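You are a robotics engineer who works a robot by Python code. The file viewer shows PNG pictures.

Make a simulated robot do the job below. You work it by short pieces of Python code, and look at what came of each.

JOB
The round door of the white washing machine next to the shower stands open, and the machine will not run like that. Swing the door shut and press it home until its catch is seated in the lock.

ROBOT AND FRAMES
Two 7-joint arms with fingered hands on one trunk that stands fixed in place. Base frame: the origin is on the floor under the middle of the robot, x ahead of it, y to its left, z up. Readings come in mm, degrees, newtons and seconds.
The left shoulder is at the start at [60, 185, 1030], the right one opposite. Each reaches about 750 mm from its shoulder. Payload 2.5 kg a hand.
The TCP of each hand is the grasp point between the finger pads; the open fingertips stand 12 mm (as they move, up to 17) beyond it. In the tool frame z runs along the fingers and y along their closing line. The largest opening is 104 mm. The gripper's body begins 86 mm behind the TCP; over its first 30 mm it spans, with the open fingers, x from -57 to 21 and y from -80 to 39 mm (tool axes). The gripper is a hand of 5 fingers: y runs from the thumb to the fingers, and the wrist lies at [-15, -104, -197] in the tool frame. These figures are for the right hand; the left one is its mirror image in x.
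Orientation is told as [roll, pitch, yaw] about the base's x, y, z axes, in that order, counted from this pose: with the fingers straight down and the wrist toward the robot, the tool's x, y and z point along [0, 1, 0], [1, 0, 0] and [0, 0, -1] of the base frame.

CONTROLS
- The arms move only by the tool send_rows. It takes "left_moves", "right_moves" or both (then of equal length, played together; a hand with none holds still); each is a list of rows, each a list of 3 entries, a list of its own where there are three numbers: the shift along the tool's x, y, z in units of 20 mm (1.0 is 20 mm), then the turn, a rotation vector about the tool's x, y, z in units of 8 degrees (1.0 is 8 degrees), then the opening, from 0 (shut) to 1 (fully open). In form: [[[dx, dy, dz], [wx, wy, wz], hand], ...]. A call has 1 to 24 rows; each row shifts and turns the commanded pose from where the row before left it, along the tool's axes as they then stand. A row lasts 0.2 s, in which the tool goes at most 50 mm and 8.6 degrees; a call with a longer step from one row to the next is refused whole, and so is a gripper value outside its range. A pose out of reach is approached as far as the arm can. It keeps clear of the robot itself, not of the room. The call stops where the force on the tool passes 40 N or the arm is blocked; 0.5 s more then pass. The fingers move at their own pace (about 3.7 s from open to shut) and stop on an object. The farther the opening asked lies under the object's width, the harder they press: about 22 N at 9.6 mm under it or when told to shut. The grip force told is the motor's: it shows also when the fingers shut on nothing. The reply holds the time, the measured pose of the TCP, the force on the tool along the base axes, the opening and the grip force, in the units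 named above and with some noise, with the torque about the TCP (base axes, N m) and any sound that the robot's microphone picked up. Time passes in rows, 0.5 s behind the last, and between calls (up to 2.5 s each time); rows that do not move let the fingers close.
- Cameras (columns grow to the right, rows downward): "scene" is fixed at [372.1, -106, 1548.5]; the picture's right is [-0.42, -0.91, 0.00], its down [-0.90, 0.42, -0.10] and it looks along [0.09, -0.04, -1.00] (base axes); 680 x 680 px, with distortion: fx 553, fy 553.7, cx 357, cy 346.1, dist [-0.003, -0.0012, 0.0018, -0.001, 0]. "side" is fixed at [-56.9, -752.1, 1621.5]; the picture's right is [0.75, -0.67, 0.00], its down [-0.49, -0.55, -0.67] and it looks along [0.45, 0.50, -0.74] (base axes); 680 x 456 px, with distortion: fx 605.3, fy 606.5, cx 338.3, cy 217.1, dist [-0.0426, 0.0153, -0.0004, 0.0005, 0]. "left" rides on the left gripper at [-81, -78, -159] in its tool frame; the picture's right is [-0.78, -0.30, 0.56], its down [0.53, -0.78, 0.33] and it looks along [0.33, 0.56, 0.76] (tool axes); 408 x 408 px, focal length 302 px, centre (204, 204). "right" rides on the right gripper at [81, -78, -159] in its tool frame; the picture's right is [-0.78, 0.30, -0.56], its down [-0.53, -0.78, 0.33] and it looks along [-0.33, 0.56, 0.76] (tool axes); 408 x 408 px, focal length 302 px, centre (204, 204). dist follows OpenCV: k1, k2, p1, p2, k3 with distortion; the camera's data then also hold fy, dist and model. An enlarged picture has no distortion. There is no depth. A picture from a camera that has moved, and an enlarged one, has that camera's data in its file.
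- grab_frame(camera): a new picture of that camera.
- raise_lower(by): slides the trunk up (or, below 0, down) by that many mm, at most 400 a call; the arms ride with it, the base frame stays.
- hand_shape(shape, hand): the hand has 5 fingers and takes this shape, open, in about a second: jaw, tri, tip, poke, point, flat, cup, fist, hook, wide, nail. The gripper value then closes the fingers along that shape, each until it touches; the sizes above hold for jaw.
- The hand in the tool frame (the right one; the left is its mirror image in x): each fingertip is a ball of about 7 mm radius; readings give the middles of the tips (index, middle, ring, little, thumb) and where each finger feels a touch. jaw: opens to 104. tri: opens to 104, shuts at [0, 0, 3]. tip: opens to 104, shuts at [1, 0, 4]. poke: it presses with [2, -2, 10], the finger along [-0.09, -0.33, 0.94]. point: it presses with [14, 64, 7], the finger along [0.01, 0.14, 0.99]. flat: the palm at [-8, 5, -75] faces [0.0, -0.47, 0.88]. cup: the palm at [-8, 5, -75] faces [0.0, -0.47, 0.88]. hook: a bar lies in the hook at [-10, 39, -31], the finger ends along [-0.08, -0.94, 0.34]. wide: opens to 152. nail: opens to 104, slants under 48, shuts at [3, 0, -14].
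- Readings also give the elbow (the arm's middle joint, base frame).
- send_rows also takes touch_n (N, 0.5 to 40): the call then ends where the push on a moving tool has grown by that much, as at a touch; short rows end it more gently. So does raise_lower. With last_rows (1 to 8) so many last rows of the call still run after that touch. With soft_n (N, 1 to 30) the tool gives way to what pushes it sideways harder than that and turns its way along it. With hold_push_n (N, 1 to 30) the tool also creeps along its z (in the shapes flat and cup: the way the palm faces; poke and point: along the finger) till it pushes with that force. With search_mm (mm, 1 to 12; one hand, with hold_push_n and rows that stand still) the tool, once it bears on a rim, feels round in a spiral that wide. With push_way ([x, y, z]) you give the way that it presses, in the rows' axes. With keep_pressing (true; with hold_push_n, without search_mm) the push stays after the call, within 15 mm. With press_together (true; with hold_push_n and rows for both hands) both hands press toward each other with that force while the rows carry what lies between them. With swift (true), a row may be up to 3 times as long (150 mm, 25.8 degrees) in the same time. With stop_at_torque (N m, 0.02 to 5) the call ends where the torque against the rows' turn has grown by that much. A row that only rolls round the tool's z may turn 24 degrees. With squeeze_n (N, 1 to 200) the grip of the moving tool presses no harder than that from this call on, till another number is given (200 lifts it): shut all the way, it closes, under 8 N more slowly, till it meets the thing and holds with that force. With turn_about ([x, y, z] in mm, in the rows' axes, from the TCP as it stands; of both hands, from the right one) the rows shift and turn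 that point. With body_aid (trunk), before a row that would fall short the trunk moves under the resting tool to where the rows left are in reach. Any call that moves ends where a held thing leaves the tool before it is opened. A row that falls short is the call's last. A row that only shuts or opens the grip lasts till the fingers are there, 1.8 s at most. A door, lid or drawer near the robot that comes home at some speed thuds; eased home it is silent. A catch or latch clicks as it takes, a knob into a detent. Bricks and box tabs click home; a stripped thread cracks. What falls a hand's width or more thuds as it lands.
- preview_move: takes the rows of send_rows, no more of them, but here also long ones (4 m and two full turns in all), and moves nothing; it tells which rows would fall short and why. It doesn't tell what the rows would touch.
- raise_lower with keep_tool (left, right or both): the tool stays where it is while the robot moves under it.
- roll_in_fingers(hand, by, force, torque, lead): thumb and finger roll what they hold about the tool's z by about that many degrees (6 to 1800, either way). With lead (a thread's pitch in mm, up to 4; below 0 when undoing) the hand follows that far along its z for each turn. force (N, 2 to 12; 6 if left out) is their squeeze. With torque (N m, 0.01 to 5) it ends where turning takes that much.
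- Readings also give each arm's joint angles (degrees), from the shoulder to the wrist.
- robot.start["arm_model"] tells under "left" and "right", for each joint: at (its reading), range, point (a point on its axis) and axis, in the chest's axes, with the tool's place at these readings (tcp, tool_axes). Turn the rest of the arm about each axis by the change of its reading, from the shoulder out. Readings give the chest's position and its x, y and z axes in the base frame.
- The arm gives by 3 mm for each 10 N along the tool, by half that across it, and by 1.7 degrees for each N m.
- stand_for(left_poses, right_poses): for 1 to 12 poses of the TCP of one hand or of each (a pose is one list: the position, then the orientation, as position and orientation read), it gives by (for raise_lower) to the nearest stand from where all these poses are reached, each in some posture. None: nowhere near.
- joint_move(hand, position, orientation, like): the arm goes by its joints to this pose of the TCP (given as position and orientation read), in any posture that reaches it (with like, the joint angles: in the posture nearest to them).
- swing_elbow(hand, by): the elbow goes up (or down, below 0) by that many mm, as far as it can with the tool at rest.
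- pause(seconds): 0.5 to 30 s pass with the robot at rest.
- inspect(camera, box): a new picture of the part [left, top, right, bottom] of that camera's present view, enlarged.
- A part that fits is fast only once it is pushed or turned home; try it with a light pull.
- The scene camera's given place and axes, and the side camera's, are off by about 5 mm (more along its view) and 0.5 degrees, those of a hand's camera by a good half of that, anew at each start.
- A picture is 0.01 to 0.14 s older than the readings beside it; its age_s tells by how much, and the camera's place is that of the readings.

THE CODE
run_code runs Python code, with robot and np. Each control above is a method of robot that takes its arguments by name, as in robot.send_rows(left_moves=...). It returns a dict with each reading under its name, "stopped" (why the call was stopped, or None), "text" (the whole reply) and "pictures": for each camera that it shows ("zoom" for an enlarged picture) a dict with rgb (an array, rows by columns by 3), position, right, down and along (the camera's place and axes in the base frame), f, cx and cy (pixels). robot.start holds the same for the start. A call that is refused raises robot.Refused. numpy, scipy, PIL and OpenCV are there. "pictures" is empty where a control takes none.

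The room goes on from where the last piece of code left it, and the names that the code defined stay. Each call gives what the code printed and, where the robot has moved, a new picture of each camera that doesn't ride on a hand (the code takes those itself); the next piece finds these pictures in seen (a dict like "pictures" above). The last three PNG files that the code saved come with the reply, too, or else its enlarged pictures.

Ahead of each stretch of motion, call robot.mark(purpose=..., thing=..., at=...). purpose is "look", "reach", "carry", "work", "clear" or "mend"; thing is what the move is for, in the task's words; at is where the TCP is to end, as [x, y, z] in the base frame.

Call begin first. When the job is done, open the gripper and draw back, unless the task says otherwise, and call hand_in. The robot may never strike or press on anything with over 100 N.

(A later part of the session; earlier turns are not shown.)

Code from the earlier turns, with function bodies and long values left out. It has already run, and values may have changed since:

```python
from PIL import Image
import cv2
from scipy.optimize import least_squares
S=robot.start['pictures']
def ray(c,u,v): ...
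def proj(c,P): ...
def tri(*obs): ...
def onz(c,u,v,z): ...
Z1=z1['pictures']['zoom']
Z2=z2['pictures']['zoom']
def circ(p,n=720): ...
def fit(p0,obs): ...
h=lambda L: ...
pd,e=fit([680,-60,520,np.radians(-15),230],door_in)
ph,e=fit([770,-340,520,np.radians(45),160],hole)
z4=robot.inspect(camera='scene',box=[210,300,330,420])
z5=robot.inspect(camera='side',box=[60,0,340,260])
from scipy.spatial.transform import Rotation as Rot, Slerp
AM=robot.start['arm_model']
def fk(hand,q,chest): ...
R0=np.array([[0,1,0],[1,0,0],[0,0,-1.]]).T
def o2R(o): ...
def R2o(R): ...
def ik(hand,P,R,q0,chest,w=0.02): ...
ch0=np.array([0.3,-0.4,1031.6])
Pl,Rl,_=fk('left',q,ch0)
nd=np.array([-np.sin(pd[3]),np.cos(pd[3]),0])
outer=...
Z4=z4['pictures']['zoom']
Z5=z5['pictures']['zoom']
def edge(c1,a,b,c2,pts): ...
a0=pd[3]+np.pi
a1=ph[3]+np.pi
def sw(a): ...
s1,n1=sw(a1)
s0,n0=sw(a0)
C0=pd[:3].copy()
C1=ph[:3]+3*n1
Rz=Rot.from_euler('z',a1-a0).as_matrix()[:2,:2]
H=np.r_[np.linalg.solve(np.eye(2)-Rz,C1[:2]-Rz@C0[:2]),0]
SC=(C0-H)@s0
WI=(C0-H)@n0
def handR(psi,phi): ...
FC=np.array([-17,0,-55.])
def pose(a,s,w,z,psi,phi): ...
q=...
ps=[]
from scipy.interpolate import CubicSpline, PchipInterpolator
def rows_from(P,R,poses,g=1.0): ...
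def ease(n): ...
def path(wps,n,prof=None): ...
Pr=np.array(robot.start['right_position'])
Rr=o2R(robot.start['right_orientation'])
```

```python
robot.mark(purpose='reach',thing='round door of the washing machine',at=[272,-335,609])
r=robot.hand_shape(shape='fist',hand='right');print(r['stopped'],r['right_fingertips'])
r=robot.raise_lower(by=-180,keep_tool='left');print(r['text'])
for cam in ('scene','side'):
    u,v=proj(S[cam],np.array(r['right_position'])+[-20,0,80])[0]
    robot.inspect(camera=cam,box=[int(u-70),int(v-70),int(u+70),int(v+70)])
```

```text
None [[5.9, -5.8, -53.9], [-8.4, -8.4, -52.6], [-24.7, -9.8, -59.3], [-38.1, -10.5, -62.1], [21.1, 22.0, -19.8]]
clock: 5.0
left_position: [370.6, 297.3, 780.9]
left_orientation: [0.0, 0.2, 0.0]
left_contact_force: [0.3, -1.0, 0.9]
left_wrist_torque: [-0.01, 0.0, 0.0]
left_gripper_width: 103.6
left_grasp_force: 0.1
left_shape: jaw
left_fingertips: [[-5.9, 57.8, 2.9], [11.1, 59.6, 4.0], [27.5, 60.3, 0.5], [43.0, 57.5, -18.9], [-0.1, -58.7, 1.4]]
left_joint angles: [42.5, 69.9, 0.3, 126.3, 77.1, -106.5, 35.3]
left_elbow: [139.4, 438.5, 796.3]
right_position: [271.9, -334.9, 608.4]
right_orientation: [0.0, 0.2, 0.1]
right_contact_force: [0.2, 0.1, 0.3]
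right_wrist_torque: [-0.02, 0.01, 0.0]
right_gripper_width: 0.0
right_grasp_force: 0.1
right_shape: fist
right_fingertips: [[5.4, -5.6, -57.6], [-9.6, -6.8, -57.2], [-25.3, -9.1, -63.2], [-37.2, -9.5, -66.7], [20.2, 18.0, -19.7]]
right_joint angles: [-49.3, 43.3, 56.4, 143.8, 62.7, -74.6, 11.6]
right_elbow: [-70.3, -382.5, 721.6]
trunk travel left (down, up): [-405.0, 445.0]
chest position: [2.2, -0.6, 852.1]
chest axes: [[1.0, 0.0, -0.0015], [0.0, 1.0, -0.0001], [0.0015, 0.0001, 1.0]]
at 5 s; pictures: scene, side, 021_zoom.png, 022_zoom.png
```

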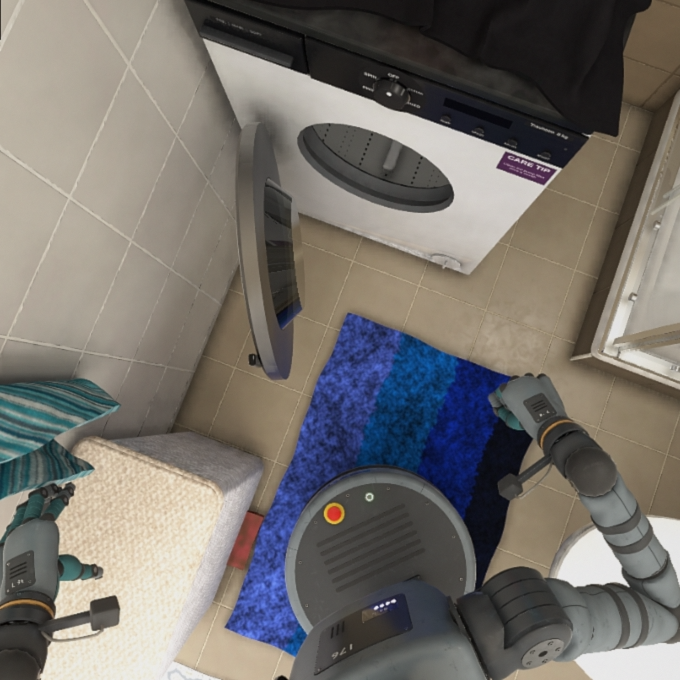

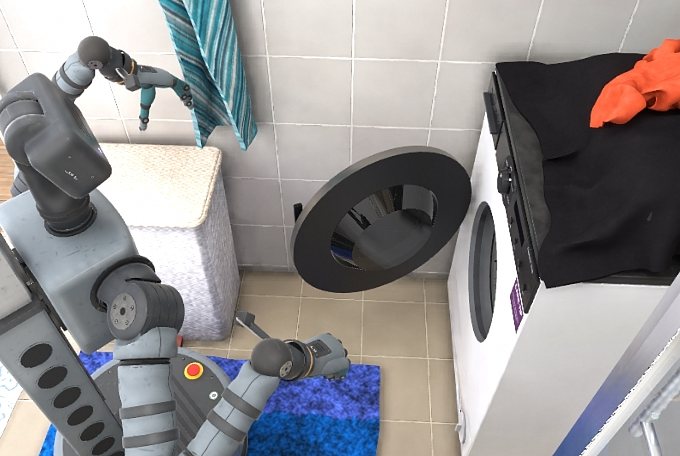

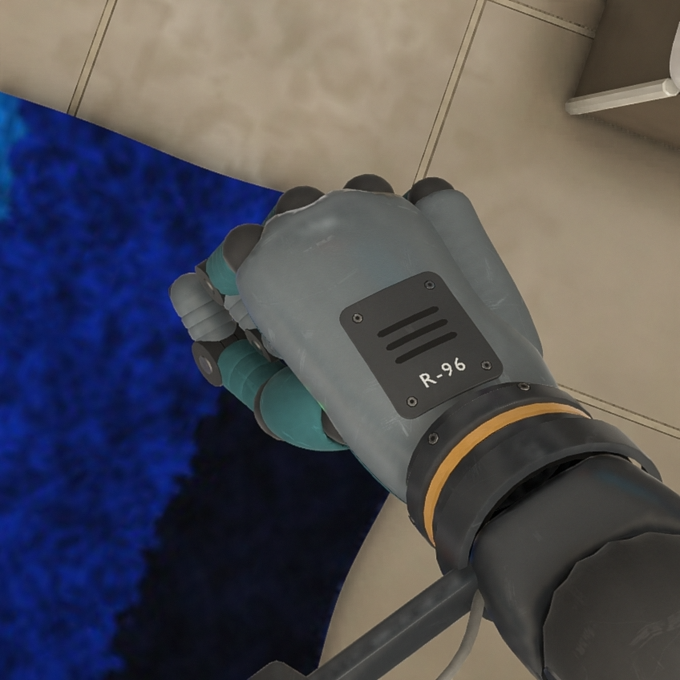

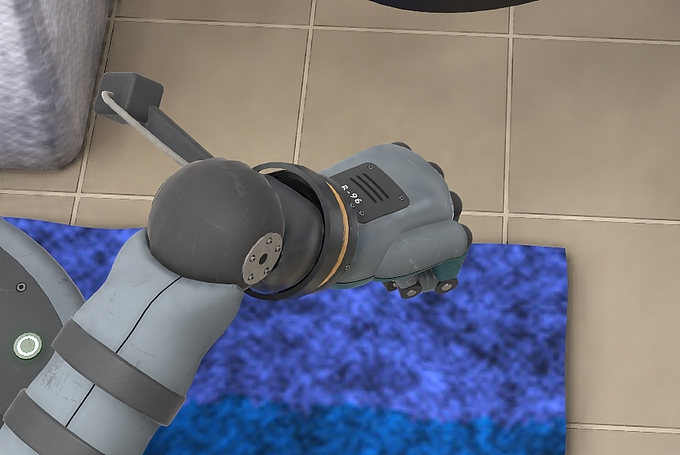

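```python
zz={}
for cam in ('scene','side'):
    u,v=proj(S[cam],np.array(r['right_position'])+[-20,0,80])[0]
    zz[cam]=robot.inspect(camera=cam,box=[int(u-70),int(v-70),int(u+70),int(v+70)])['pictures']['zoom']
Pr=np.array(r['right_position']);Rr=o2R(r['right_orientation']);ch=np.array(r['chest position'])
for a,b in [((247,246),(398,156)),((300,210),(428,176)),((367,198),(447,207)),((432,200),(458,237))]:
    P,e=tri((zz['scene'],*a),(zz['side'],*b));print((Rr.T@(P-Pr)).round(),e)
# spheres of the fist (tool frame): knuckles, middle joints, thumb, palm, cuff, wrist, camera
SP=np.array([[10,28,-66,11],[-10,30,-68,11],[-29,24,-70,11],[-47,15,-72,11],[8,14,-27,9],[-10,14,-24,9],[-27,10,-29,9],[-44,2,-38,9],[20,18,-20,8],
 [-42,-15,-90,16],[-35,-40,-108,18],[10,-35,-70,18],[-15,-62,-140,42],[-15,-104,-197,45],[81,-78,-159,28]],float)
def gap(P,R,a,th=36):
    sv,nv=sw(a);X=P+SP[:,:3]@R.T-H
    rad=np.hypot(X@sv-SC,X[:,2]-470)-255;w=X@nv-WI
    dw=np.abs(w-th/2)-th/2
    d=np.hypot(np.maximum(rad,0),np.maximum(dw,0))+np.minimum(np.maximum(rad,dw),0)-SP[:,3]
    return d.min().round(1),int(d.argmin())
pre=pose(a0,440,108,560,-14,45)
wps=[(Pr,Rr),(np.array([400,-200,600.]),handR(0,53)),(np.array([447,-20,590.]),handR(-4,50)),(np.array([490,88,560.]),handR(-10,47)),pre]
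ap=path(wps,20)
q=np.array(r['right_joint angles']);Pp=Pr
for P,R in ap:
    q,e=ik('right',P,R,q,ch);pts=fk('right',q,ch)[2]
    print(P.round(),round(np.linalg.norm(P-Pp)),gap(P,R,a0),q.round(),round(e,1),'wrist',pts[5].round(),'cam',(P+R@[81,-78,-159]).round());Pp=P
print(robot.preview_move(right_moves=rows_from(Pr,Rr,ap))['text'])
```

```text
[ 13.  25. -85.] [4.4, 4.4]
[ -8.  28. -86.] [4.7, 4.7]
[-29.  23. -87.] [4.9, 4.9]
[-46.  14. -89.] [5.2, 5.2]
[ 275. -332.  608.] 4 (np.float64(361.4), 8) [-49.  44.  55. 144.  61. -74.  13.] 0.0 wrist [ 171. -348.  806.] cam [ 197. -252.  767.]
[ 283. -325.  608.] 11 (np.float64(350.8), 8) [-47.  46.  52. 144.  59. -74.  16.] 0.6 wrist [ 178. -341.  804.] cam [ 205. -244.  766.]
[ 298. -313.  607.] 18 (np.float64(333.4), 8) [-45.  50.  47. 144.  56. -73.  21.] 1.2 wrist [ 191. -330.  802.] cam [ 217. -233.  765.]
[ 316. -297.  606.] 25 (np.float64(309.8), 8) [-40.  56.  38. 144.  51. -73.  29.] 0.6 wrist [ 207. -313.  800.] cam [ 234. -216.  762.]
[ 339. -276.  604.] 31 (np.float64(280.8), 8) [-31.  63.  25. 143.  45. -72.  39.] 0.0 wrist [ 226. -291.  797.] cam [ 254. -195.  759.]
[ 363. -251.  602.] 35 (np.float64(247.1), 8) [-10.  62.   5. 141.  39. -77.  43.] 0.0 wrist [ 247. -266.  793.] cam [ 276. -170.  756.]
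[ 387. -221.  601.] 38 (np.float64(209.8), 8) [  6.  53. -10. 139.  32. -85.  42.] 0.0 wrist [ 268. -236.  789.] cam [ 297. -140.  753.]
[ 407. -186.  600.] 40 (np.float64(169.6), 8) [ 16.  44. -21. 136.  25. -91.  43.] 0.0 wrist [ 285. -201.  786.] cam [ 315. -105.  751.]
[ 422. -146.  598.] 43 (np.float64(127.4), 8) [ 23.  35. -30. 133.  17. -96.  44.] 0.0 wrist [ 297. -159.  783.] cam [328. -64. 748.]
[ 432. -102.  596.] 45 (np.float64(84.2), 8) [  28.   26.  -38.  128.    9. -100.   47.] 0.0 wrist [ 305. -113.  780.] cam [339. -18. 745.]
[441. -55. 593.] 48 (np.float64(43.9), 8) [  31.   17.  -45.  122.    1. -102.   50.] 0.0 wrist [311. -63. 776.] cam [347.  31. 741.]
[449.  -7. 588.] 49 (np.float64(26.6), 8) [  34.    8.  -51.  114.   -5. -103.   53.] 0.0 wrist [317. -12. 769.] cam [356.  81. 735.]
[460.  37. 581.] 46 (np.float64(25.6), 5) [  37.    0.  -55.  103.  -11. -101.   58.] 0.0 wrist [325.  38. 759.] cam [367. 129. 725.]
[476.  72. 570.] 39 (np.float64(22.5), 6) [ 39.  -7. -57.  91. -14. -98.  62.] 0.0 wrist [337.  78. 745.] cam [384. 168. 713.]
[496.  92. 556.] 32 (np.float64(17.9), 7) [ 41. -11. -58.  80. -16. -92.  66.] 0.0 wrist [354. 103. 729.] cam [405. 191. 697.]
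[518. 100. 540.] 28 (np.float64(16.9), 7) [ 43. -14. -58.  69. -17. -86.  69.] 0.0 wrist [375. 115. 712.] cam [427. 202. 680.]
[538. 103. 526.] 25 (np.float64(22.0), 3) [ 45. -17. -57.  58. -17. -80.  72.] 0.0 wrist [394. 120. 697.] cam [448. 206. 665.]
[554. 104. 515.] 19 (np.float64(25.2), 9) [ 48. -19. -57.  49. -17. -75.  74.] 0.0 wrist [409. 123. 685.] cam [464. 208. 653.]
[563. 104. 509.] 12 (np.float64(27.3), 9) [ 50. -21. -56.  43. -17. -71.  75.] 0.0 wrist [418. 124. 678.] cam [474. 209. 646.]
[567. 104. 506.] 4 (np.float64(28.5), 9) [ 50. -22. -56.  40. -17. -70.  76.] 0.0 wrist [421. 124. 675.] cam [478. 209. 644.]
every row is in reach
right fingertips at the last pose, as now bent (base frame): [[549.0, 113.0, 563.0], [544.0, 99.0, 561.0], [537.0, 85.0, 567.0], [532.0, 74.0, 570.0], [583.0, 120.0, 531.0]]
at 5 s; pictures: scene, side, 024_zoom.png, 025_zoom.png
```

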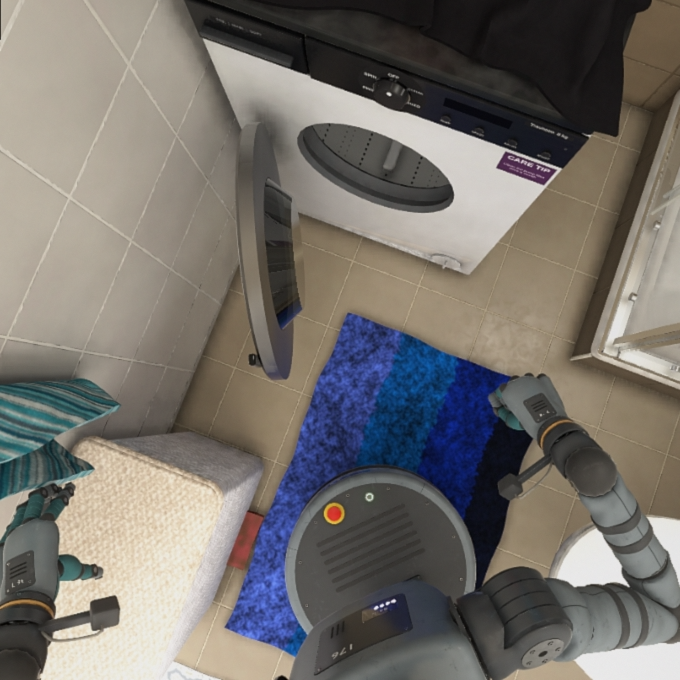

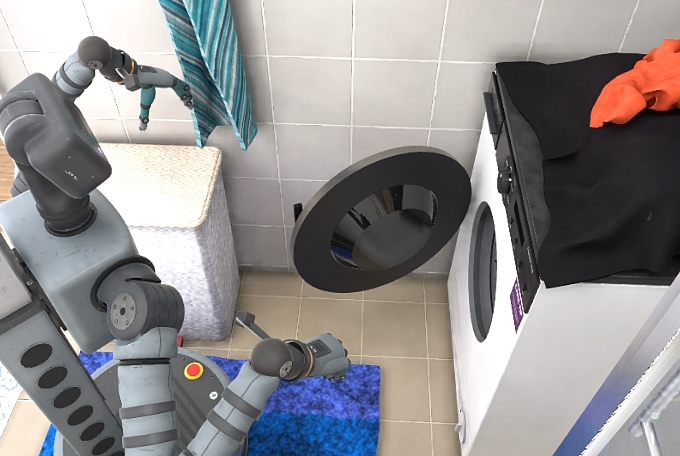

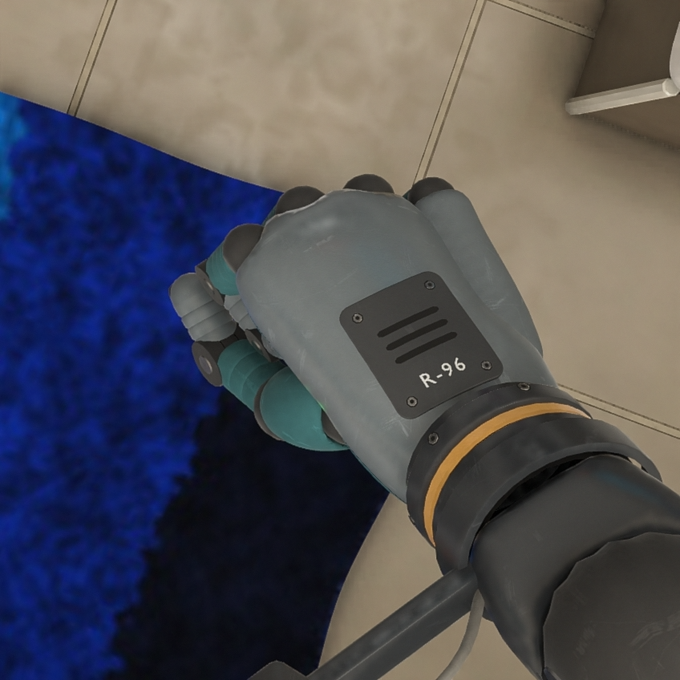

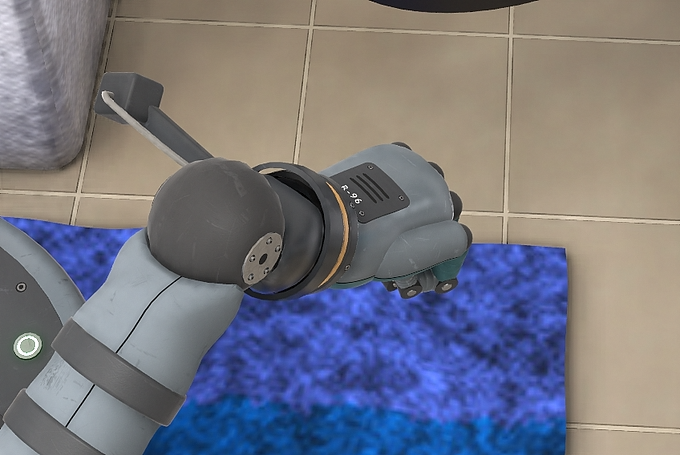

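```python
SP[:4]=[[12,27,-76,11],[-9,30,-77,11],[-29,25,-78,11],[-46,16,-80,11]]
SP[4:8]=[[8,20,-35,9],[-10,20,-32,9],[-27,15,-37,9],[-44,8,-46,9]]
pre=pose(a0,440,104,560,-14,45)
wps=[(Pr,Rr),(np.array([400,-205,598.]),handR(0,53)),(np.array([445,-20,588.]),handR(-4,50)),(np.array([486,90,558.]),handR(-10,47)),pre]
ap=path(wps,22)
print([gap(P,R,a0)[0] for P,R in ap])
rows=rows_from(Pr,Rr,ap)
pv=robot.preview_move(right_moves=rows)['text'];print(pv)
assert pv.startswith('every row')
robot.mark(purpose='reach',thing='round door of the washing machine',at=pre[0].round().tolist())
r=robot.send_rows(right_moves=rows);print(r['text'])
g=robot.grab_frame(camera='right')['pictures']['right']
Image.fromarray(g['rgb']).resize((816,816),Image.LANCZOS).save('a.png')
zs=robot.inspect(camera='scene',box=[120,240,360,480])['pictures']['zoom'];Image.fromarray(zs['rgb']).save('b.png')
```

```text
[np.float64(362.1), np.float64(353.2), np.float64(338.8), np.float64(319.0), np.float64(294.6), np.float64(266.1), np.float64(234.2), np.float64(199.5), np.float64(162.6), np.float64(124.1), np.float64(84.7), np.float64(47.4), np.float64(26.9), np.float64(28.2), np.float64(27.4), np.float64(25.4), np.float64(17.2), np.float64(19.4), np.float64(22.3), np.float64(22.3), np.float64(23.7), np.float64(24.5)]
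every row is in reach
right fingertips at the last pose, as now bent (base frame): [[548.0, 109.0, 563.0], [543.0, 96.0, 561.0], [536.0, 81.0, 567.0], [531.0, 70.0, 570.0], [582.0, 116.0, 531.0]]
clock: 10.6
left_position: [370.1, 298.7, 780.4]
left_orientation: [-0.1, 0.2, 0.0]
left_contact_force: [-0.2, 0.1, -0.2]
left_wrist_torque: [-0.01, -0.02, -0.06]
left_gripper_width: 103.6
left_grasp_force: 0.1
left_shape: jaw
left_fingertips: [[-5.9, 57.8, 2.9], [11.1, 59.6, 4.0], [27.5, 60.3, 0.5], [43.0, 57.5, -18.9], [-0.1, -58.7, 1.4]]
left_joint angles: [42.9, 70.1, 0.3, 126.6, 77.3, -106.7, 35.7]
left_elbow: [136.7, 438.5, 799.4]
right_position: [564.8, 99.5, 507.7]
right_orientation: [0.0, -13.1, -13.9]
right_contact_force: [-0.2, -0.2, -0.1]
right_wrist_torque: [0.03, 0.01, -0.01]
right_gripper_width: 0.0
right_grasp_force: 0.1
right_shape: fist
right_fingertips: [[5.4, -5.6, -57.6], [-9.6, -6.8, -57.2], [-25.3, -9.1, -63.2], [-37.2, -9.5, -66.7], [20.2, 18.0, -19.7]]
right_joint angles: [61.9, -15.4, -85.1, 45.7, 10.5, -72.9, 89.2]
right_elbow: [286.7, -94.9, 731.0]
right joints allow a turn about the tool's z of: [0.0, -70.0]
trunk travel left (down, up): [-405.0, 445.0]
chest position: [4.1, 1.5, 850.8]
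chest axes: [[1.0, 0.0, -0.0035], [0.0, 1.0, -0.0023], [0.0035, 0.0023, 1.0]]
at 11 s; pictures: scene, side, a.png, b.png
```

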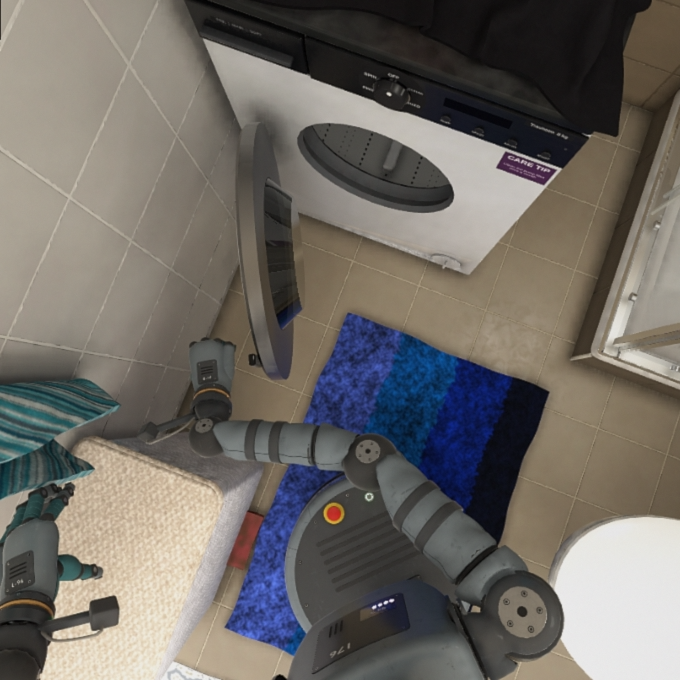

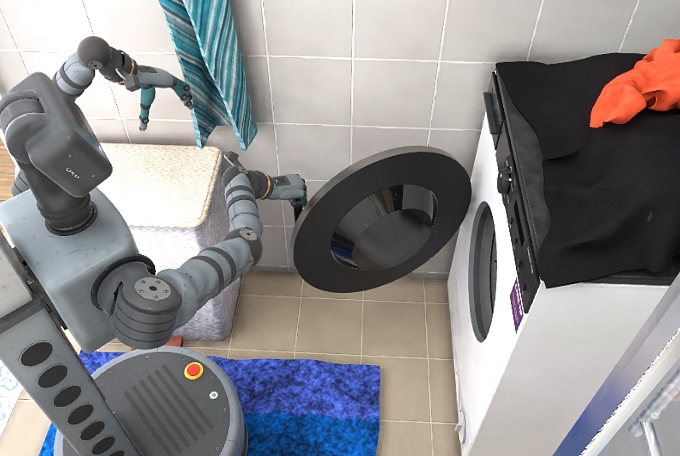

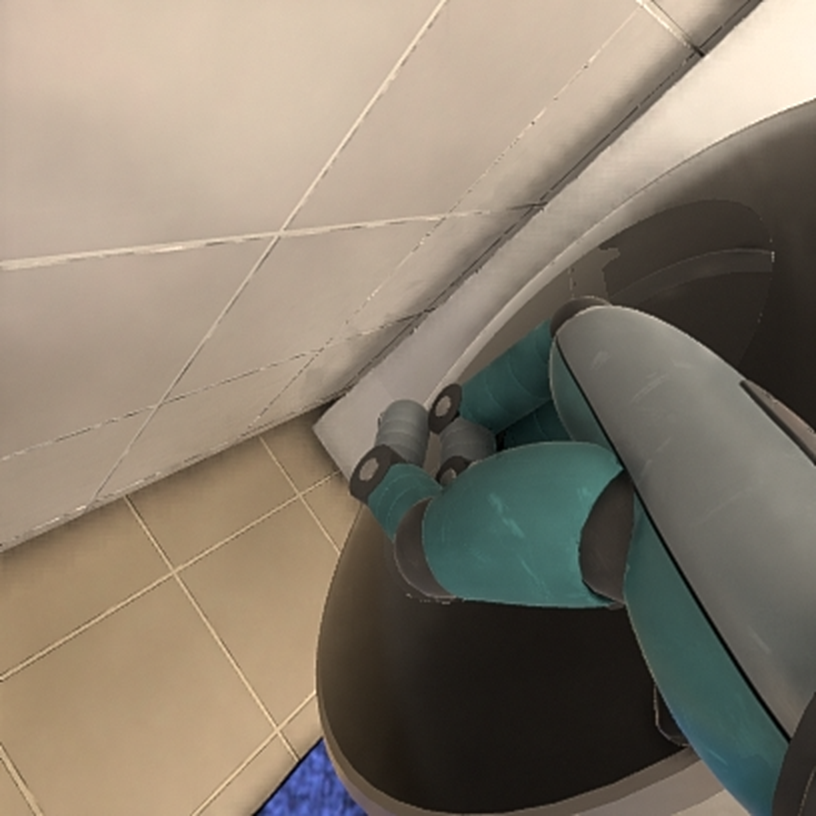

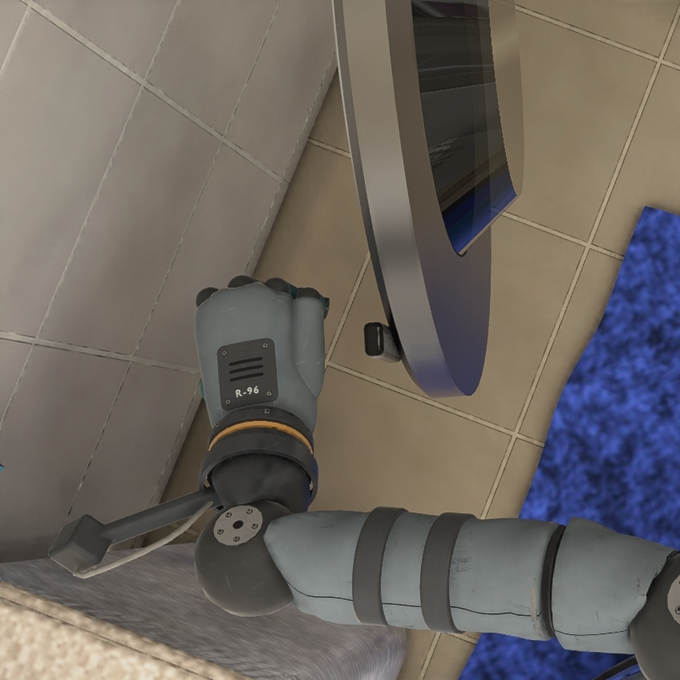

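```python
def ondoor(c,u,v,a,w):
    sv,nv=sw(a);o,d=ray(c,u,v);X=o+d*((WI+w-(o-H)@nv)/(d@nv));return np.array([(X-H)@sv-SC,X[2]-470]).round()
for w in (24,30,36,42):
    print(w,'handle low',ondoor(g,330,366,a0,w),ondoor(g,343,372,a0,w),'glass r',[np.hypot(*ondoor(g,u/2,v/2,a0,w)).round() for u,v in [(772,255),(720,199),(620,230),(742,360)]],'face r',[np.hypot(*ondoor(g,u/2,v/2,a0,w)).round() for u,v in [(318,660),(370,780),(490,811),(600,786),(700,147)]])
im=cv2.resize(g['rgb'],(816,816))
for w,rr in ((0,246),(24,246),(30,240)):
    p=pd.copy();p[4]=rr
    C=circ(p,300)+w*n0
    C=C[(C-g['position'])@g['along']>30]
    for u in proj(g,C)*2: cv2.circle(im,(int(u[0]),int(u[1])),1,(255,w*8,0),-1)
for u in proj(g,np.array([H+(SC+216)*s0+(WI+34)*n0+[0,0,z] for z in range(330,611,20)]))*2: cv2.circle(im,(int(u[0]),int(u[1])),3,(0,255,0),-1)
Image.fromarray(im).save('a.png')
```

```text
24 handle low [217.  59.] [222.  67.] glass r [np.float64(138.0), np.float64(167.0), np.float64(200.0), np.float64(128.0)] face r [np.float64(243.0), np.float64(235.0), np.float64(233.0), np.float64(233.0), np.float64(260.0)]
30 handle low [220.  63.] [225.  71.] glass r [np.float64(140.0), np.float64(159.0), np.float64(183.0), np.float64(134.0)] face r [np.float64(235.0), np.float64(235.0), np.float64(236.0), np.float64(237.0), np.float64(244.0)]
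36 handle low [224.  67.] [228.  75.] glass r [np.float64(142.0), np.float64(152.0), np.float64(167.0), np.float64(141.0)] face r [np.float64(228.0), np.float64(234.0), np.float64(239.0), np.float64(240.0), np.float64(228.0)]
42 handle low [227.  71.] [232.  79.] glass r [np.float64(145.0), np.float64(146.0), np.float64(151.0), np.float64(148.0)] face r [np.float64(221.0), np.float64(234.0), np.float64(242.0), np.float64(244.0), np.float64(212.0)]
at 11 s; pictures: a.png
```

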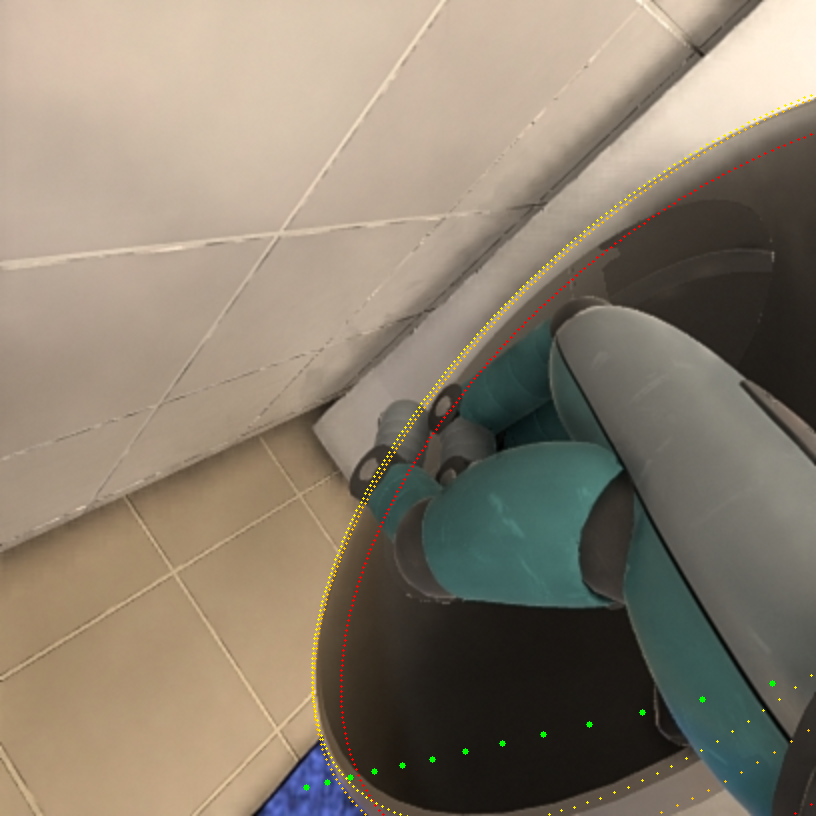

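```python
def trap(n,na,nd_):
    v=np.ones(n);v[:na]=np.sin((np.arange(na)+.5)/na*np.pi/2)**1.3;v[n-nd_:]=(np.sin((np.arange(nd_)+.5)/nd_*np.pi/2)**1.3)[::-1]
    return np.cumsum(v)/v.sum()
def touch_pose(t,extra=0):
    a=a0+t*(a1-a0);k=np.clip(t,0,1)
    psi,phi=-14-20*k,45-3*k
    R=handR(psi,phi);nv=sw(a)[1]
    lead=np.max(-((SP[:11,:3]-FC)@R.T)@nv+SP[:11,3])
    return pose(a,440-14*k,40+lead+extra,560-28*k,psi,phi)
Pr=np.array(r['right_position']);Rr=o2R(r['right_orientation'])
ts=np.linspace(-.1,0,101);t0=ts[np.argmin([np.linalg.norm(touch_pose(t)[0]-Pr) for t in ts])]
off=Pr-touch_pose(t0)[0];print(t0,off)
t1=59/65
swp=[]
for u in trap(24,6,6):
    P,R=touch_pose(t0+u*(t1-t0));swp.append((P+off*max(0,1-4*u),R))
rows=rows_from(Pr,Rr,swp)
print([round(20*np.linalg.norm(x[0])) for x in rows],swp[-1][0])
pv=robot.preview_move(right_moves=rows)['text'];print(pv)
assert pv.startswith('every row')
robot.mark(purpose='work',thing='round door of the washing machine',at=swp[-1][0].round().tolist())
r=robot.send_rows(right_moves=rows);print(r['text'])
zs=robot.inspect(camera='scene',box=[220,70,520,370])['pictures']['zoom']
zd=robot.inspect(camera='side',box=[300,150,580,430])['pictures']['zoom']
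```

```text
-0.037000000000000005 [-2.92963677  2.0518783   1.29035356]
[2, 8, 14, 20, 24, 25, 25, 25, 25, 25, 25, 25, 26, 26, 26, 26, 26, 26, 26, 23, 19, 13, 7, 2] [ 580.2221058  -366.10941962  481.64256804]
every row is in reach
right fingertips at the last pose, as now bent (base frame): [[564.0, -351.0, 536.0], [555.0, -362.0, 534.0], [544.0, -373.0, 539.0], [535.0, -382.0, 543.0], [600.0, -355.0, 505.0]]
clock: 16.4
left_position: [371.9, 297.6, 780.9]
left_orientation: [0.0, 0.2, 0.0]
left_contact_force: [-0.1, 0.3, 0.3]
left_wrist_torque: [-0.04, -0.02, 0.01]
left_gripper_width: 103.6
left_grasp_force: 0.0
left_shape: jaw
left_fingertips: [[-5.9, 57.8, 2.9], [11.1, 59.6, 4.0], [27.5, 60.3, 0.5], [43.0, 57.5, -18.9], [-0.1, -58.7, 1.4]]
left_joint angles: [42.6, 70.2, 0.5, 126.4, 77.4, -106.6, 35.5]
left_elbow: [135.7, 436.4, 795.7]
right_position: [578.3, -366.1, 481.5]
right_orientation: [-0.1, -15.8, -32.0]
right_contact_force: [0.6, 0.1, 0.6]
right_wrist_torque: [-0.02, -0.01, -0.01]
right_gripper_width: 0.0
right_grasp_force: 0.1
right_shape: fist
right_fingertips: [[5.4, -5.6, -57.6], [-9.6, -6.8, -57.2], [-25.3, -9.1, -63.2], [-37.2, -9.5, -66.7], [20.2, 18.0, -19.7]]
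right_joint angles: [56.9, 50.1, -82.5, 73.7, 13.9, -50.9, 91.4]
right_elbow: [219.5, -380.3, 747.8]
right joints allow a turn about the tool's z of: [70.0, -40.0]
trunk travel left (down, up): [-405.0, 445.0]
chest position: [3.7, -0.7, 851.1]
chest axes: [[1.0, 0.0, -0.0033], [0.0, 1.0, -0.0001], [0.0033, 0.0001, 1.0]]
at 16 s; pictures: scene, side, 035_zoom.png, 036_zoom.png
```

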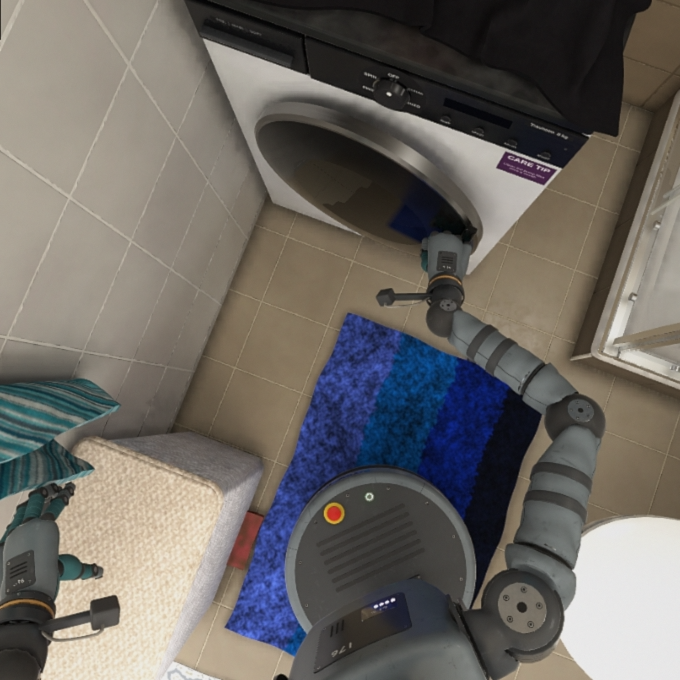

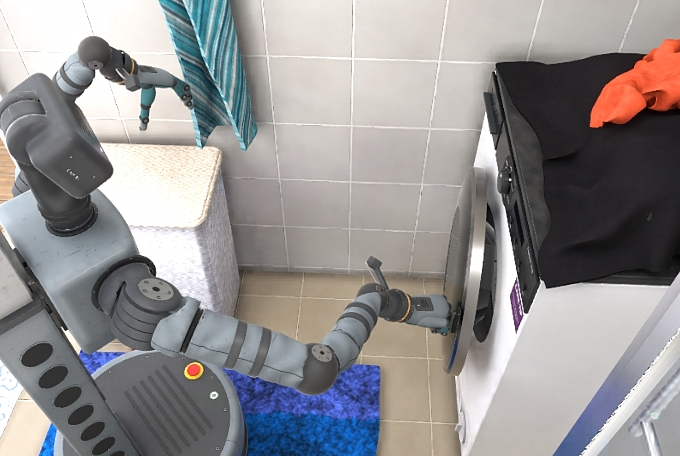

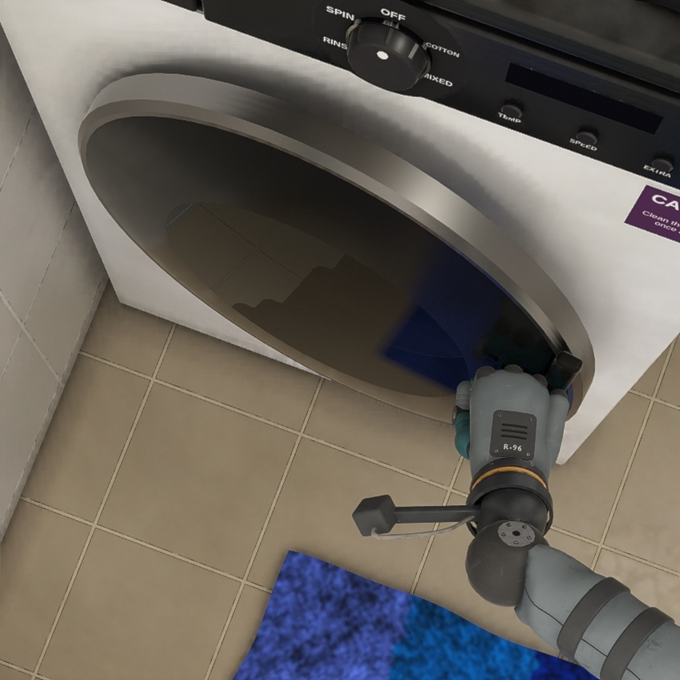

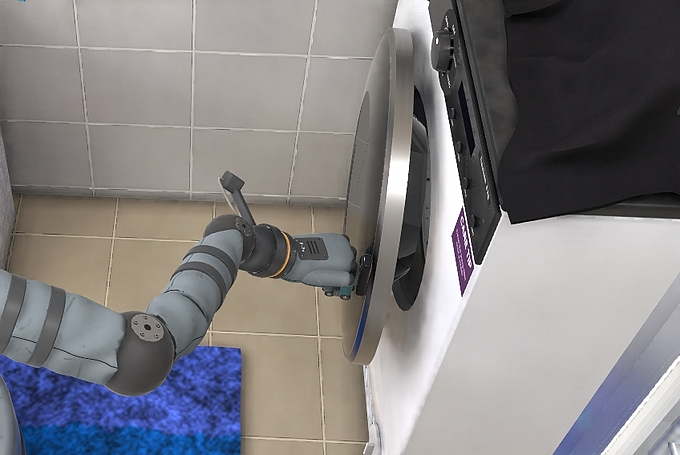

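```python
def rim(a,w,rr=245.7,n=3000):
    sv,nv=sw(a);c=H+SC*sv+(WI+w)*nv+[0,0,pd[2]]
    return circ([*c,a,rr],n)
def ajar(c,pts,w=0):
    A=np.arange(-3,12,.05);e=[np.mean([np.min(np.linalg.norm(proj(c,rim(a1-np.radians(x),w))-u,axis=1)) for u in pts]) for x in A]
    return A[np.argmin(e)].round(2),np.min(e).round(1)
print('ajar',ajar(zd,[(414,80),(411,160),(400,250),(383,330)]))
Pr=np.array(r['right_position']);Rr=o2R(r['right_orientation'])
d=-sw(a1-np.radians(2.5))[1]
steps=[3,5,5,5,5,4,4,3,3,2,2]+[1.5]*13
rows=[[(Rr.T@d*s/20).tolist(),[0,0,0],1.0] for s in steps]
pv=robot.preview_move(right_moves=rows)['text'];print(pv,sum(steps))
assert pv.startswith('every row')
robot.mark(purpose='work',thing='round door of the washing machine',at=(Pr+d*48).round().tolist())
r=robot.send_rows(right_moves=rows,touch_n=32);print(r['text'])
print('went',(np.array(r['right_position'])-Pr)@d)
zs=robot.inspect(camera='scene',box=[220,70,520,370])['pictures']['zoom']
zd=robot.inspect(camera='side',box=[300,150,580,430])['pictures']['zoom']
```

```text
ajar (np.float64(5.85), np.float64(0.7))
every row is in reach
right fingertips at the last pose, as now bent (base frame): [[604.0, -396.0, 536.0], [596.0, -407.0, 534.0], [584.0, -419.0, 539.0], [576.0, -428.0, 543.0], [640.0, -401.0, 505.0]] 60.5
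clock: 21.7
left_position: [370.9, 297.9, 779.8]
left_orientation: [0.0, 0.2, 0.0]
left_contact_force: [-0.1, 0.5, 0.3]
left_wrist_torque: [-0.01, 0.01, 0.0]
left_gripper_width: 103.6
left_grasp_force: 0.0
left_shape: jaw
left_fingertips: [[-5.9, 57.8, 2.9], [11.1, 59.6, 4.0], [27.5, 60.3, 0.5], [43.0, 57.5, -18.9], [-0.1, -58.7, 1.4]]
left_joint angles: [42.7, 70.1, 0.4, 126.3, 77.3, -106.6, 35.4]
left_elbow: [135.7, 436.4, 795.7]
right_position: [617.4, -409.5, 481.9]
right_orientation: [0.0, -16.5, -32.6]
right_contact_force: [-10.4, 6.4, 0.4]
right_wrist_torque: [-0.33, -0.42, -0.38]
right_gripper_width: 0.0
right_grasp_force: 0.1
right_shape: fist
right_fingertips: [[5.4, -5.6, -57.6], [-9.2, -7.5, -59.7], [-25.3, -9.1, -63.2], [-36.8, -9.6, -67.8], [20.2, 18.0, -19.7]]
right_touch: [-, [-10.2, 29.2, -30.7], -, [-47.2, 19.0, -51.1], -]
right_joint angles: [59.7, 42.8, -81.6, 51.1, 20.1, -37.5, 81.7]
right_elbow: [241.3, -354.8, 747.7]
right joints allow a turn about the tool's z of: [40.0, -20.0]
trunk travel left (down, up): [-405.0, 445.0]
chest position: [1.4, 1.8, 850.1]
chest axes: [[1.0, -0.0001, -0.0023], [0.0001, 1.0, -0.0009], [0.0023, 0.0009, 1.0]]
heard: click
went 58.414684224570124
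at 22 s; pictures: scene, side, 040_zoom.png, 041_zoom.png
```

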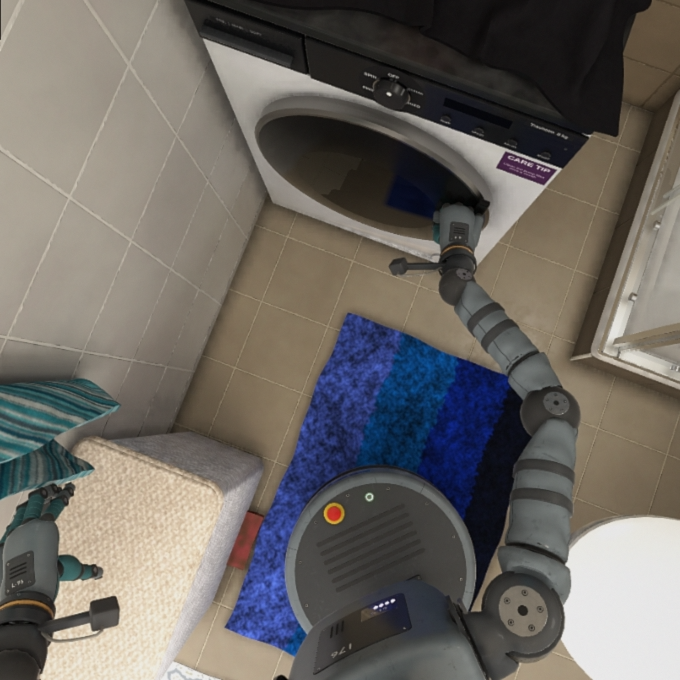

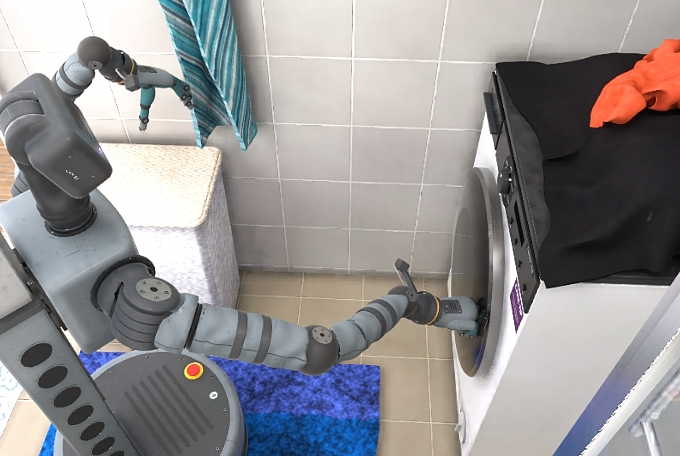

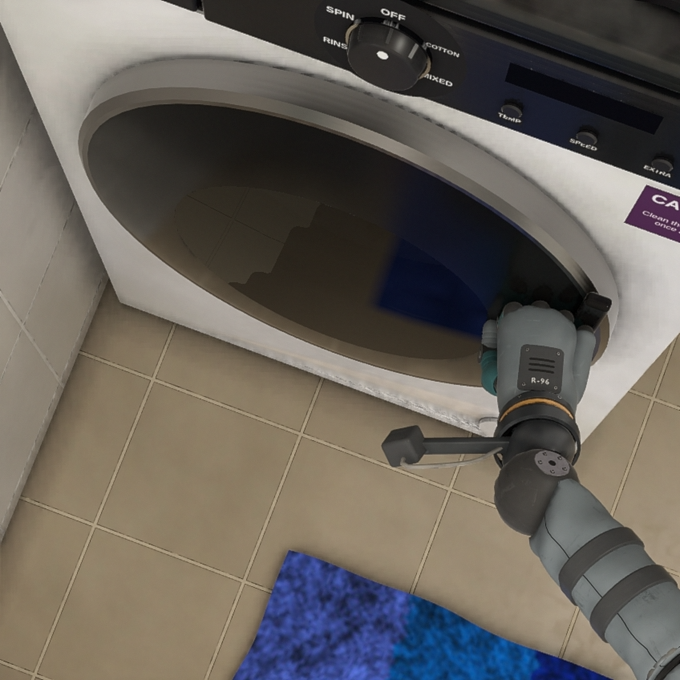

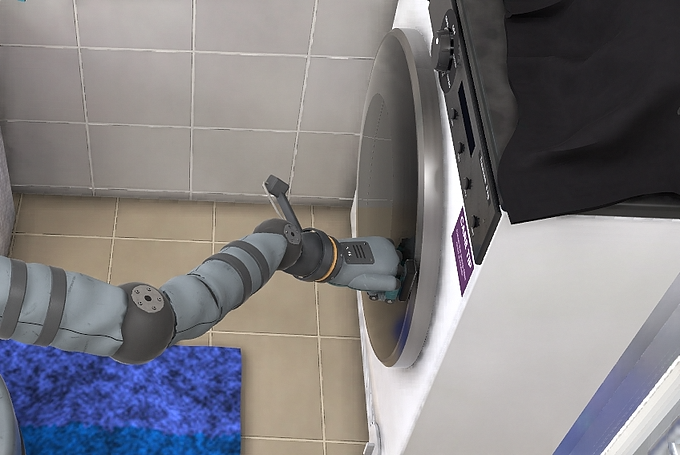

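```python
k1=robot.inspect(camera='side',box=[440,220,560,340])['pictures']['zoom']
k2=robot.inspect(camera='scene',box=[390,110,510,230])['pictures']['zoom']
print(ajar(zd,[(441,130),(443,200),(437,280),(424,340)]),ajar(zs,[(200,58),(330,82),(470,146),(590,245)]))
```

```text
(np.float64(-0.55), np.float64(0.4)) (np.float64(0.1), np.float64(1.6))
at 22 s; pictures: 043_zoom.png, 044_zoom.png
```

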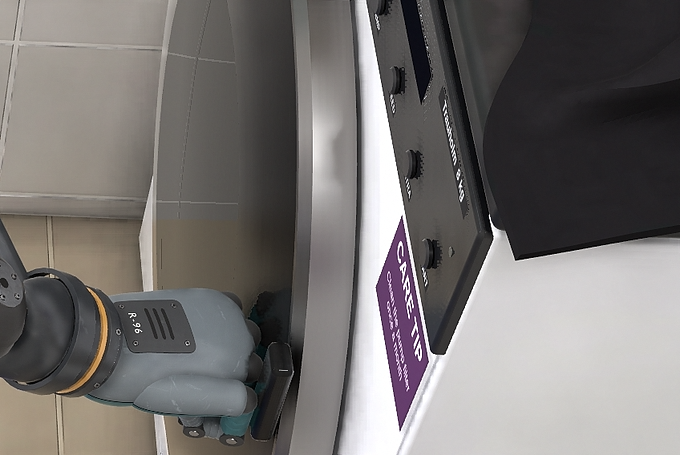

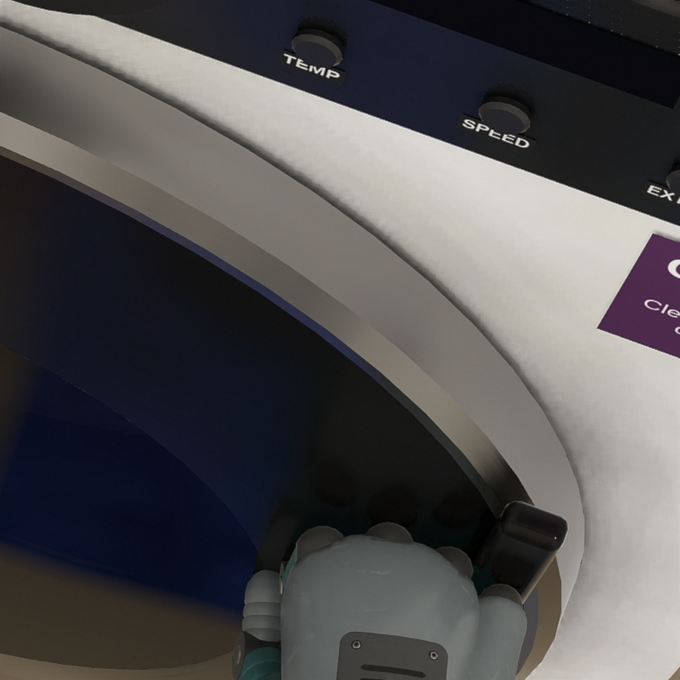

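```python
Pr=np.array(r['right_position']);Rr=o2R(r['right_orientation'])
end=np.array([465,-300,535.])
back=path([(Pr,Rr),(Pr+50*n1+[0,0,6],Rr),(end,handR(-22,46))],11)
rows=rows_from(Pr,Rr,back)
pv=robot.preview_move(right_moves=rows)['text'];print(pv)
assert pv.startswith('every row')
robot.mark(purpose='clear',thing='round door of the washing machine',at=end.tolist())
r=robot.send_rows(right_moves=rows);print(r['text'])
k3=robot.inspect(camera='side',box=[440,220,560,340])['pictures']['zoom']
k4=robot.inspect(camera='scene',box=[390,110,510,230])['pictures']['zoom']
g=robot.grab_frame(camera='right')['pictures']['right']
Image.fromarray(np.vstack([k1['rgb'],k3['rgb']])).save('a.png')
Image.fromarray(np.hstack([k2['rgb'],k4['rgb']])).save('b.png')
Image.fromarray(g['rgb']).resize((816,816),Image.LANCZOS).save('c.png')
for k in (k1,k3):
    row=k['rgb'][150:190,340:375].mean((0,2));print(340+np.argmax(np.diff(row)),k['f'])
```

```text
every row is in reach
right fingertips at the last pose, as now bent (base frame): [[453.0, -292.0, 593.0], [445.0, -304.0, 593.0], [438.0, -318.0, 597.0], [432.0, -329.0, 601.0], [487.0, -289.0, 560.0]]
clock: 24.3
left_position: [370.4, 297.6, 780.1]
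left_orientation: [0.0, 0.2, 0.0]
left_contact_force: [1.0, 0.0, -0.2]
left_wrist_torque: [-0.01, 0.06, -0.03]
left_gripper_width: 103.6
left_grasp_force: 0.1
left_shape: jaw
left_fingertips: [[-5.9, 57.8, 2.9], [11.1, 59.6, 4.0], [27.5, 60.3, 0.5], [43.0, 57.5, -18.9], [-0.1, -58.7, 1.4]]
left_joint angles: [42.9, 70.1, 0.3, 126.3, 77.3, -106.6, 35.4]
left_elbow: [135.7, 436.4, 795.7]
right_position: [466.2, -302.5, 535.5]
right_orientation: [0.2, -11.3, -21.9]
right_contact_force: [0.7, 0.4, 0.6]
right_wrist_torque: [0.03, 0.02, 0.04]
right_gripper_width: 0.0
right_grasp_force: 0.0
right_shape: fist
right_fingertips: [[5.4, -5.6, -57.6], [-9.2, -7.7, -58.5], [-24.9, -10.1, -63.4], [-37.2, -10.2, -66.7], [20.2, 18.0, -19.7]]
right_joint angles: [55.3, 70.4, -81.7, 116.2, 16.9, -64.0, 89.9]
right_elbow: [149.9, -430.9, 788.7]
right joints allow a turn about the tool's z of: [110.0, -40.0]
trunk travel left (down, up): [-405.0, 445.0]
chest position: [2.1, -0.1, 849.4]
chest axes: [[1.0, 0.0, -0.0027], [0.0, 1.0, -0.0001], [0.0027, 0.0001, 1.0]]
360 2285.4
361 2285.4
at 24 s; pictures: scene, side, a.png, b.png, c.png
```

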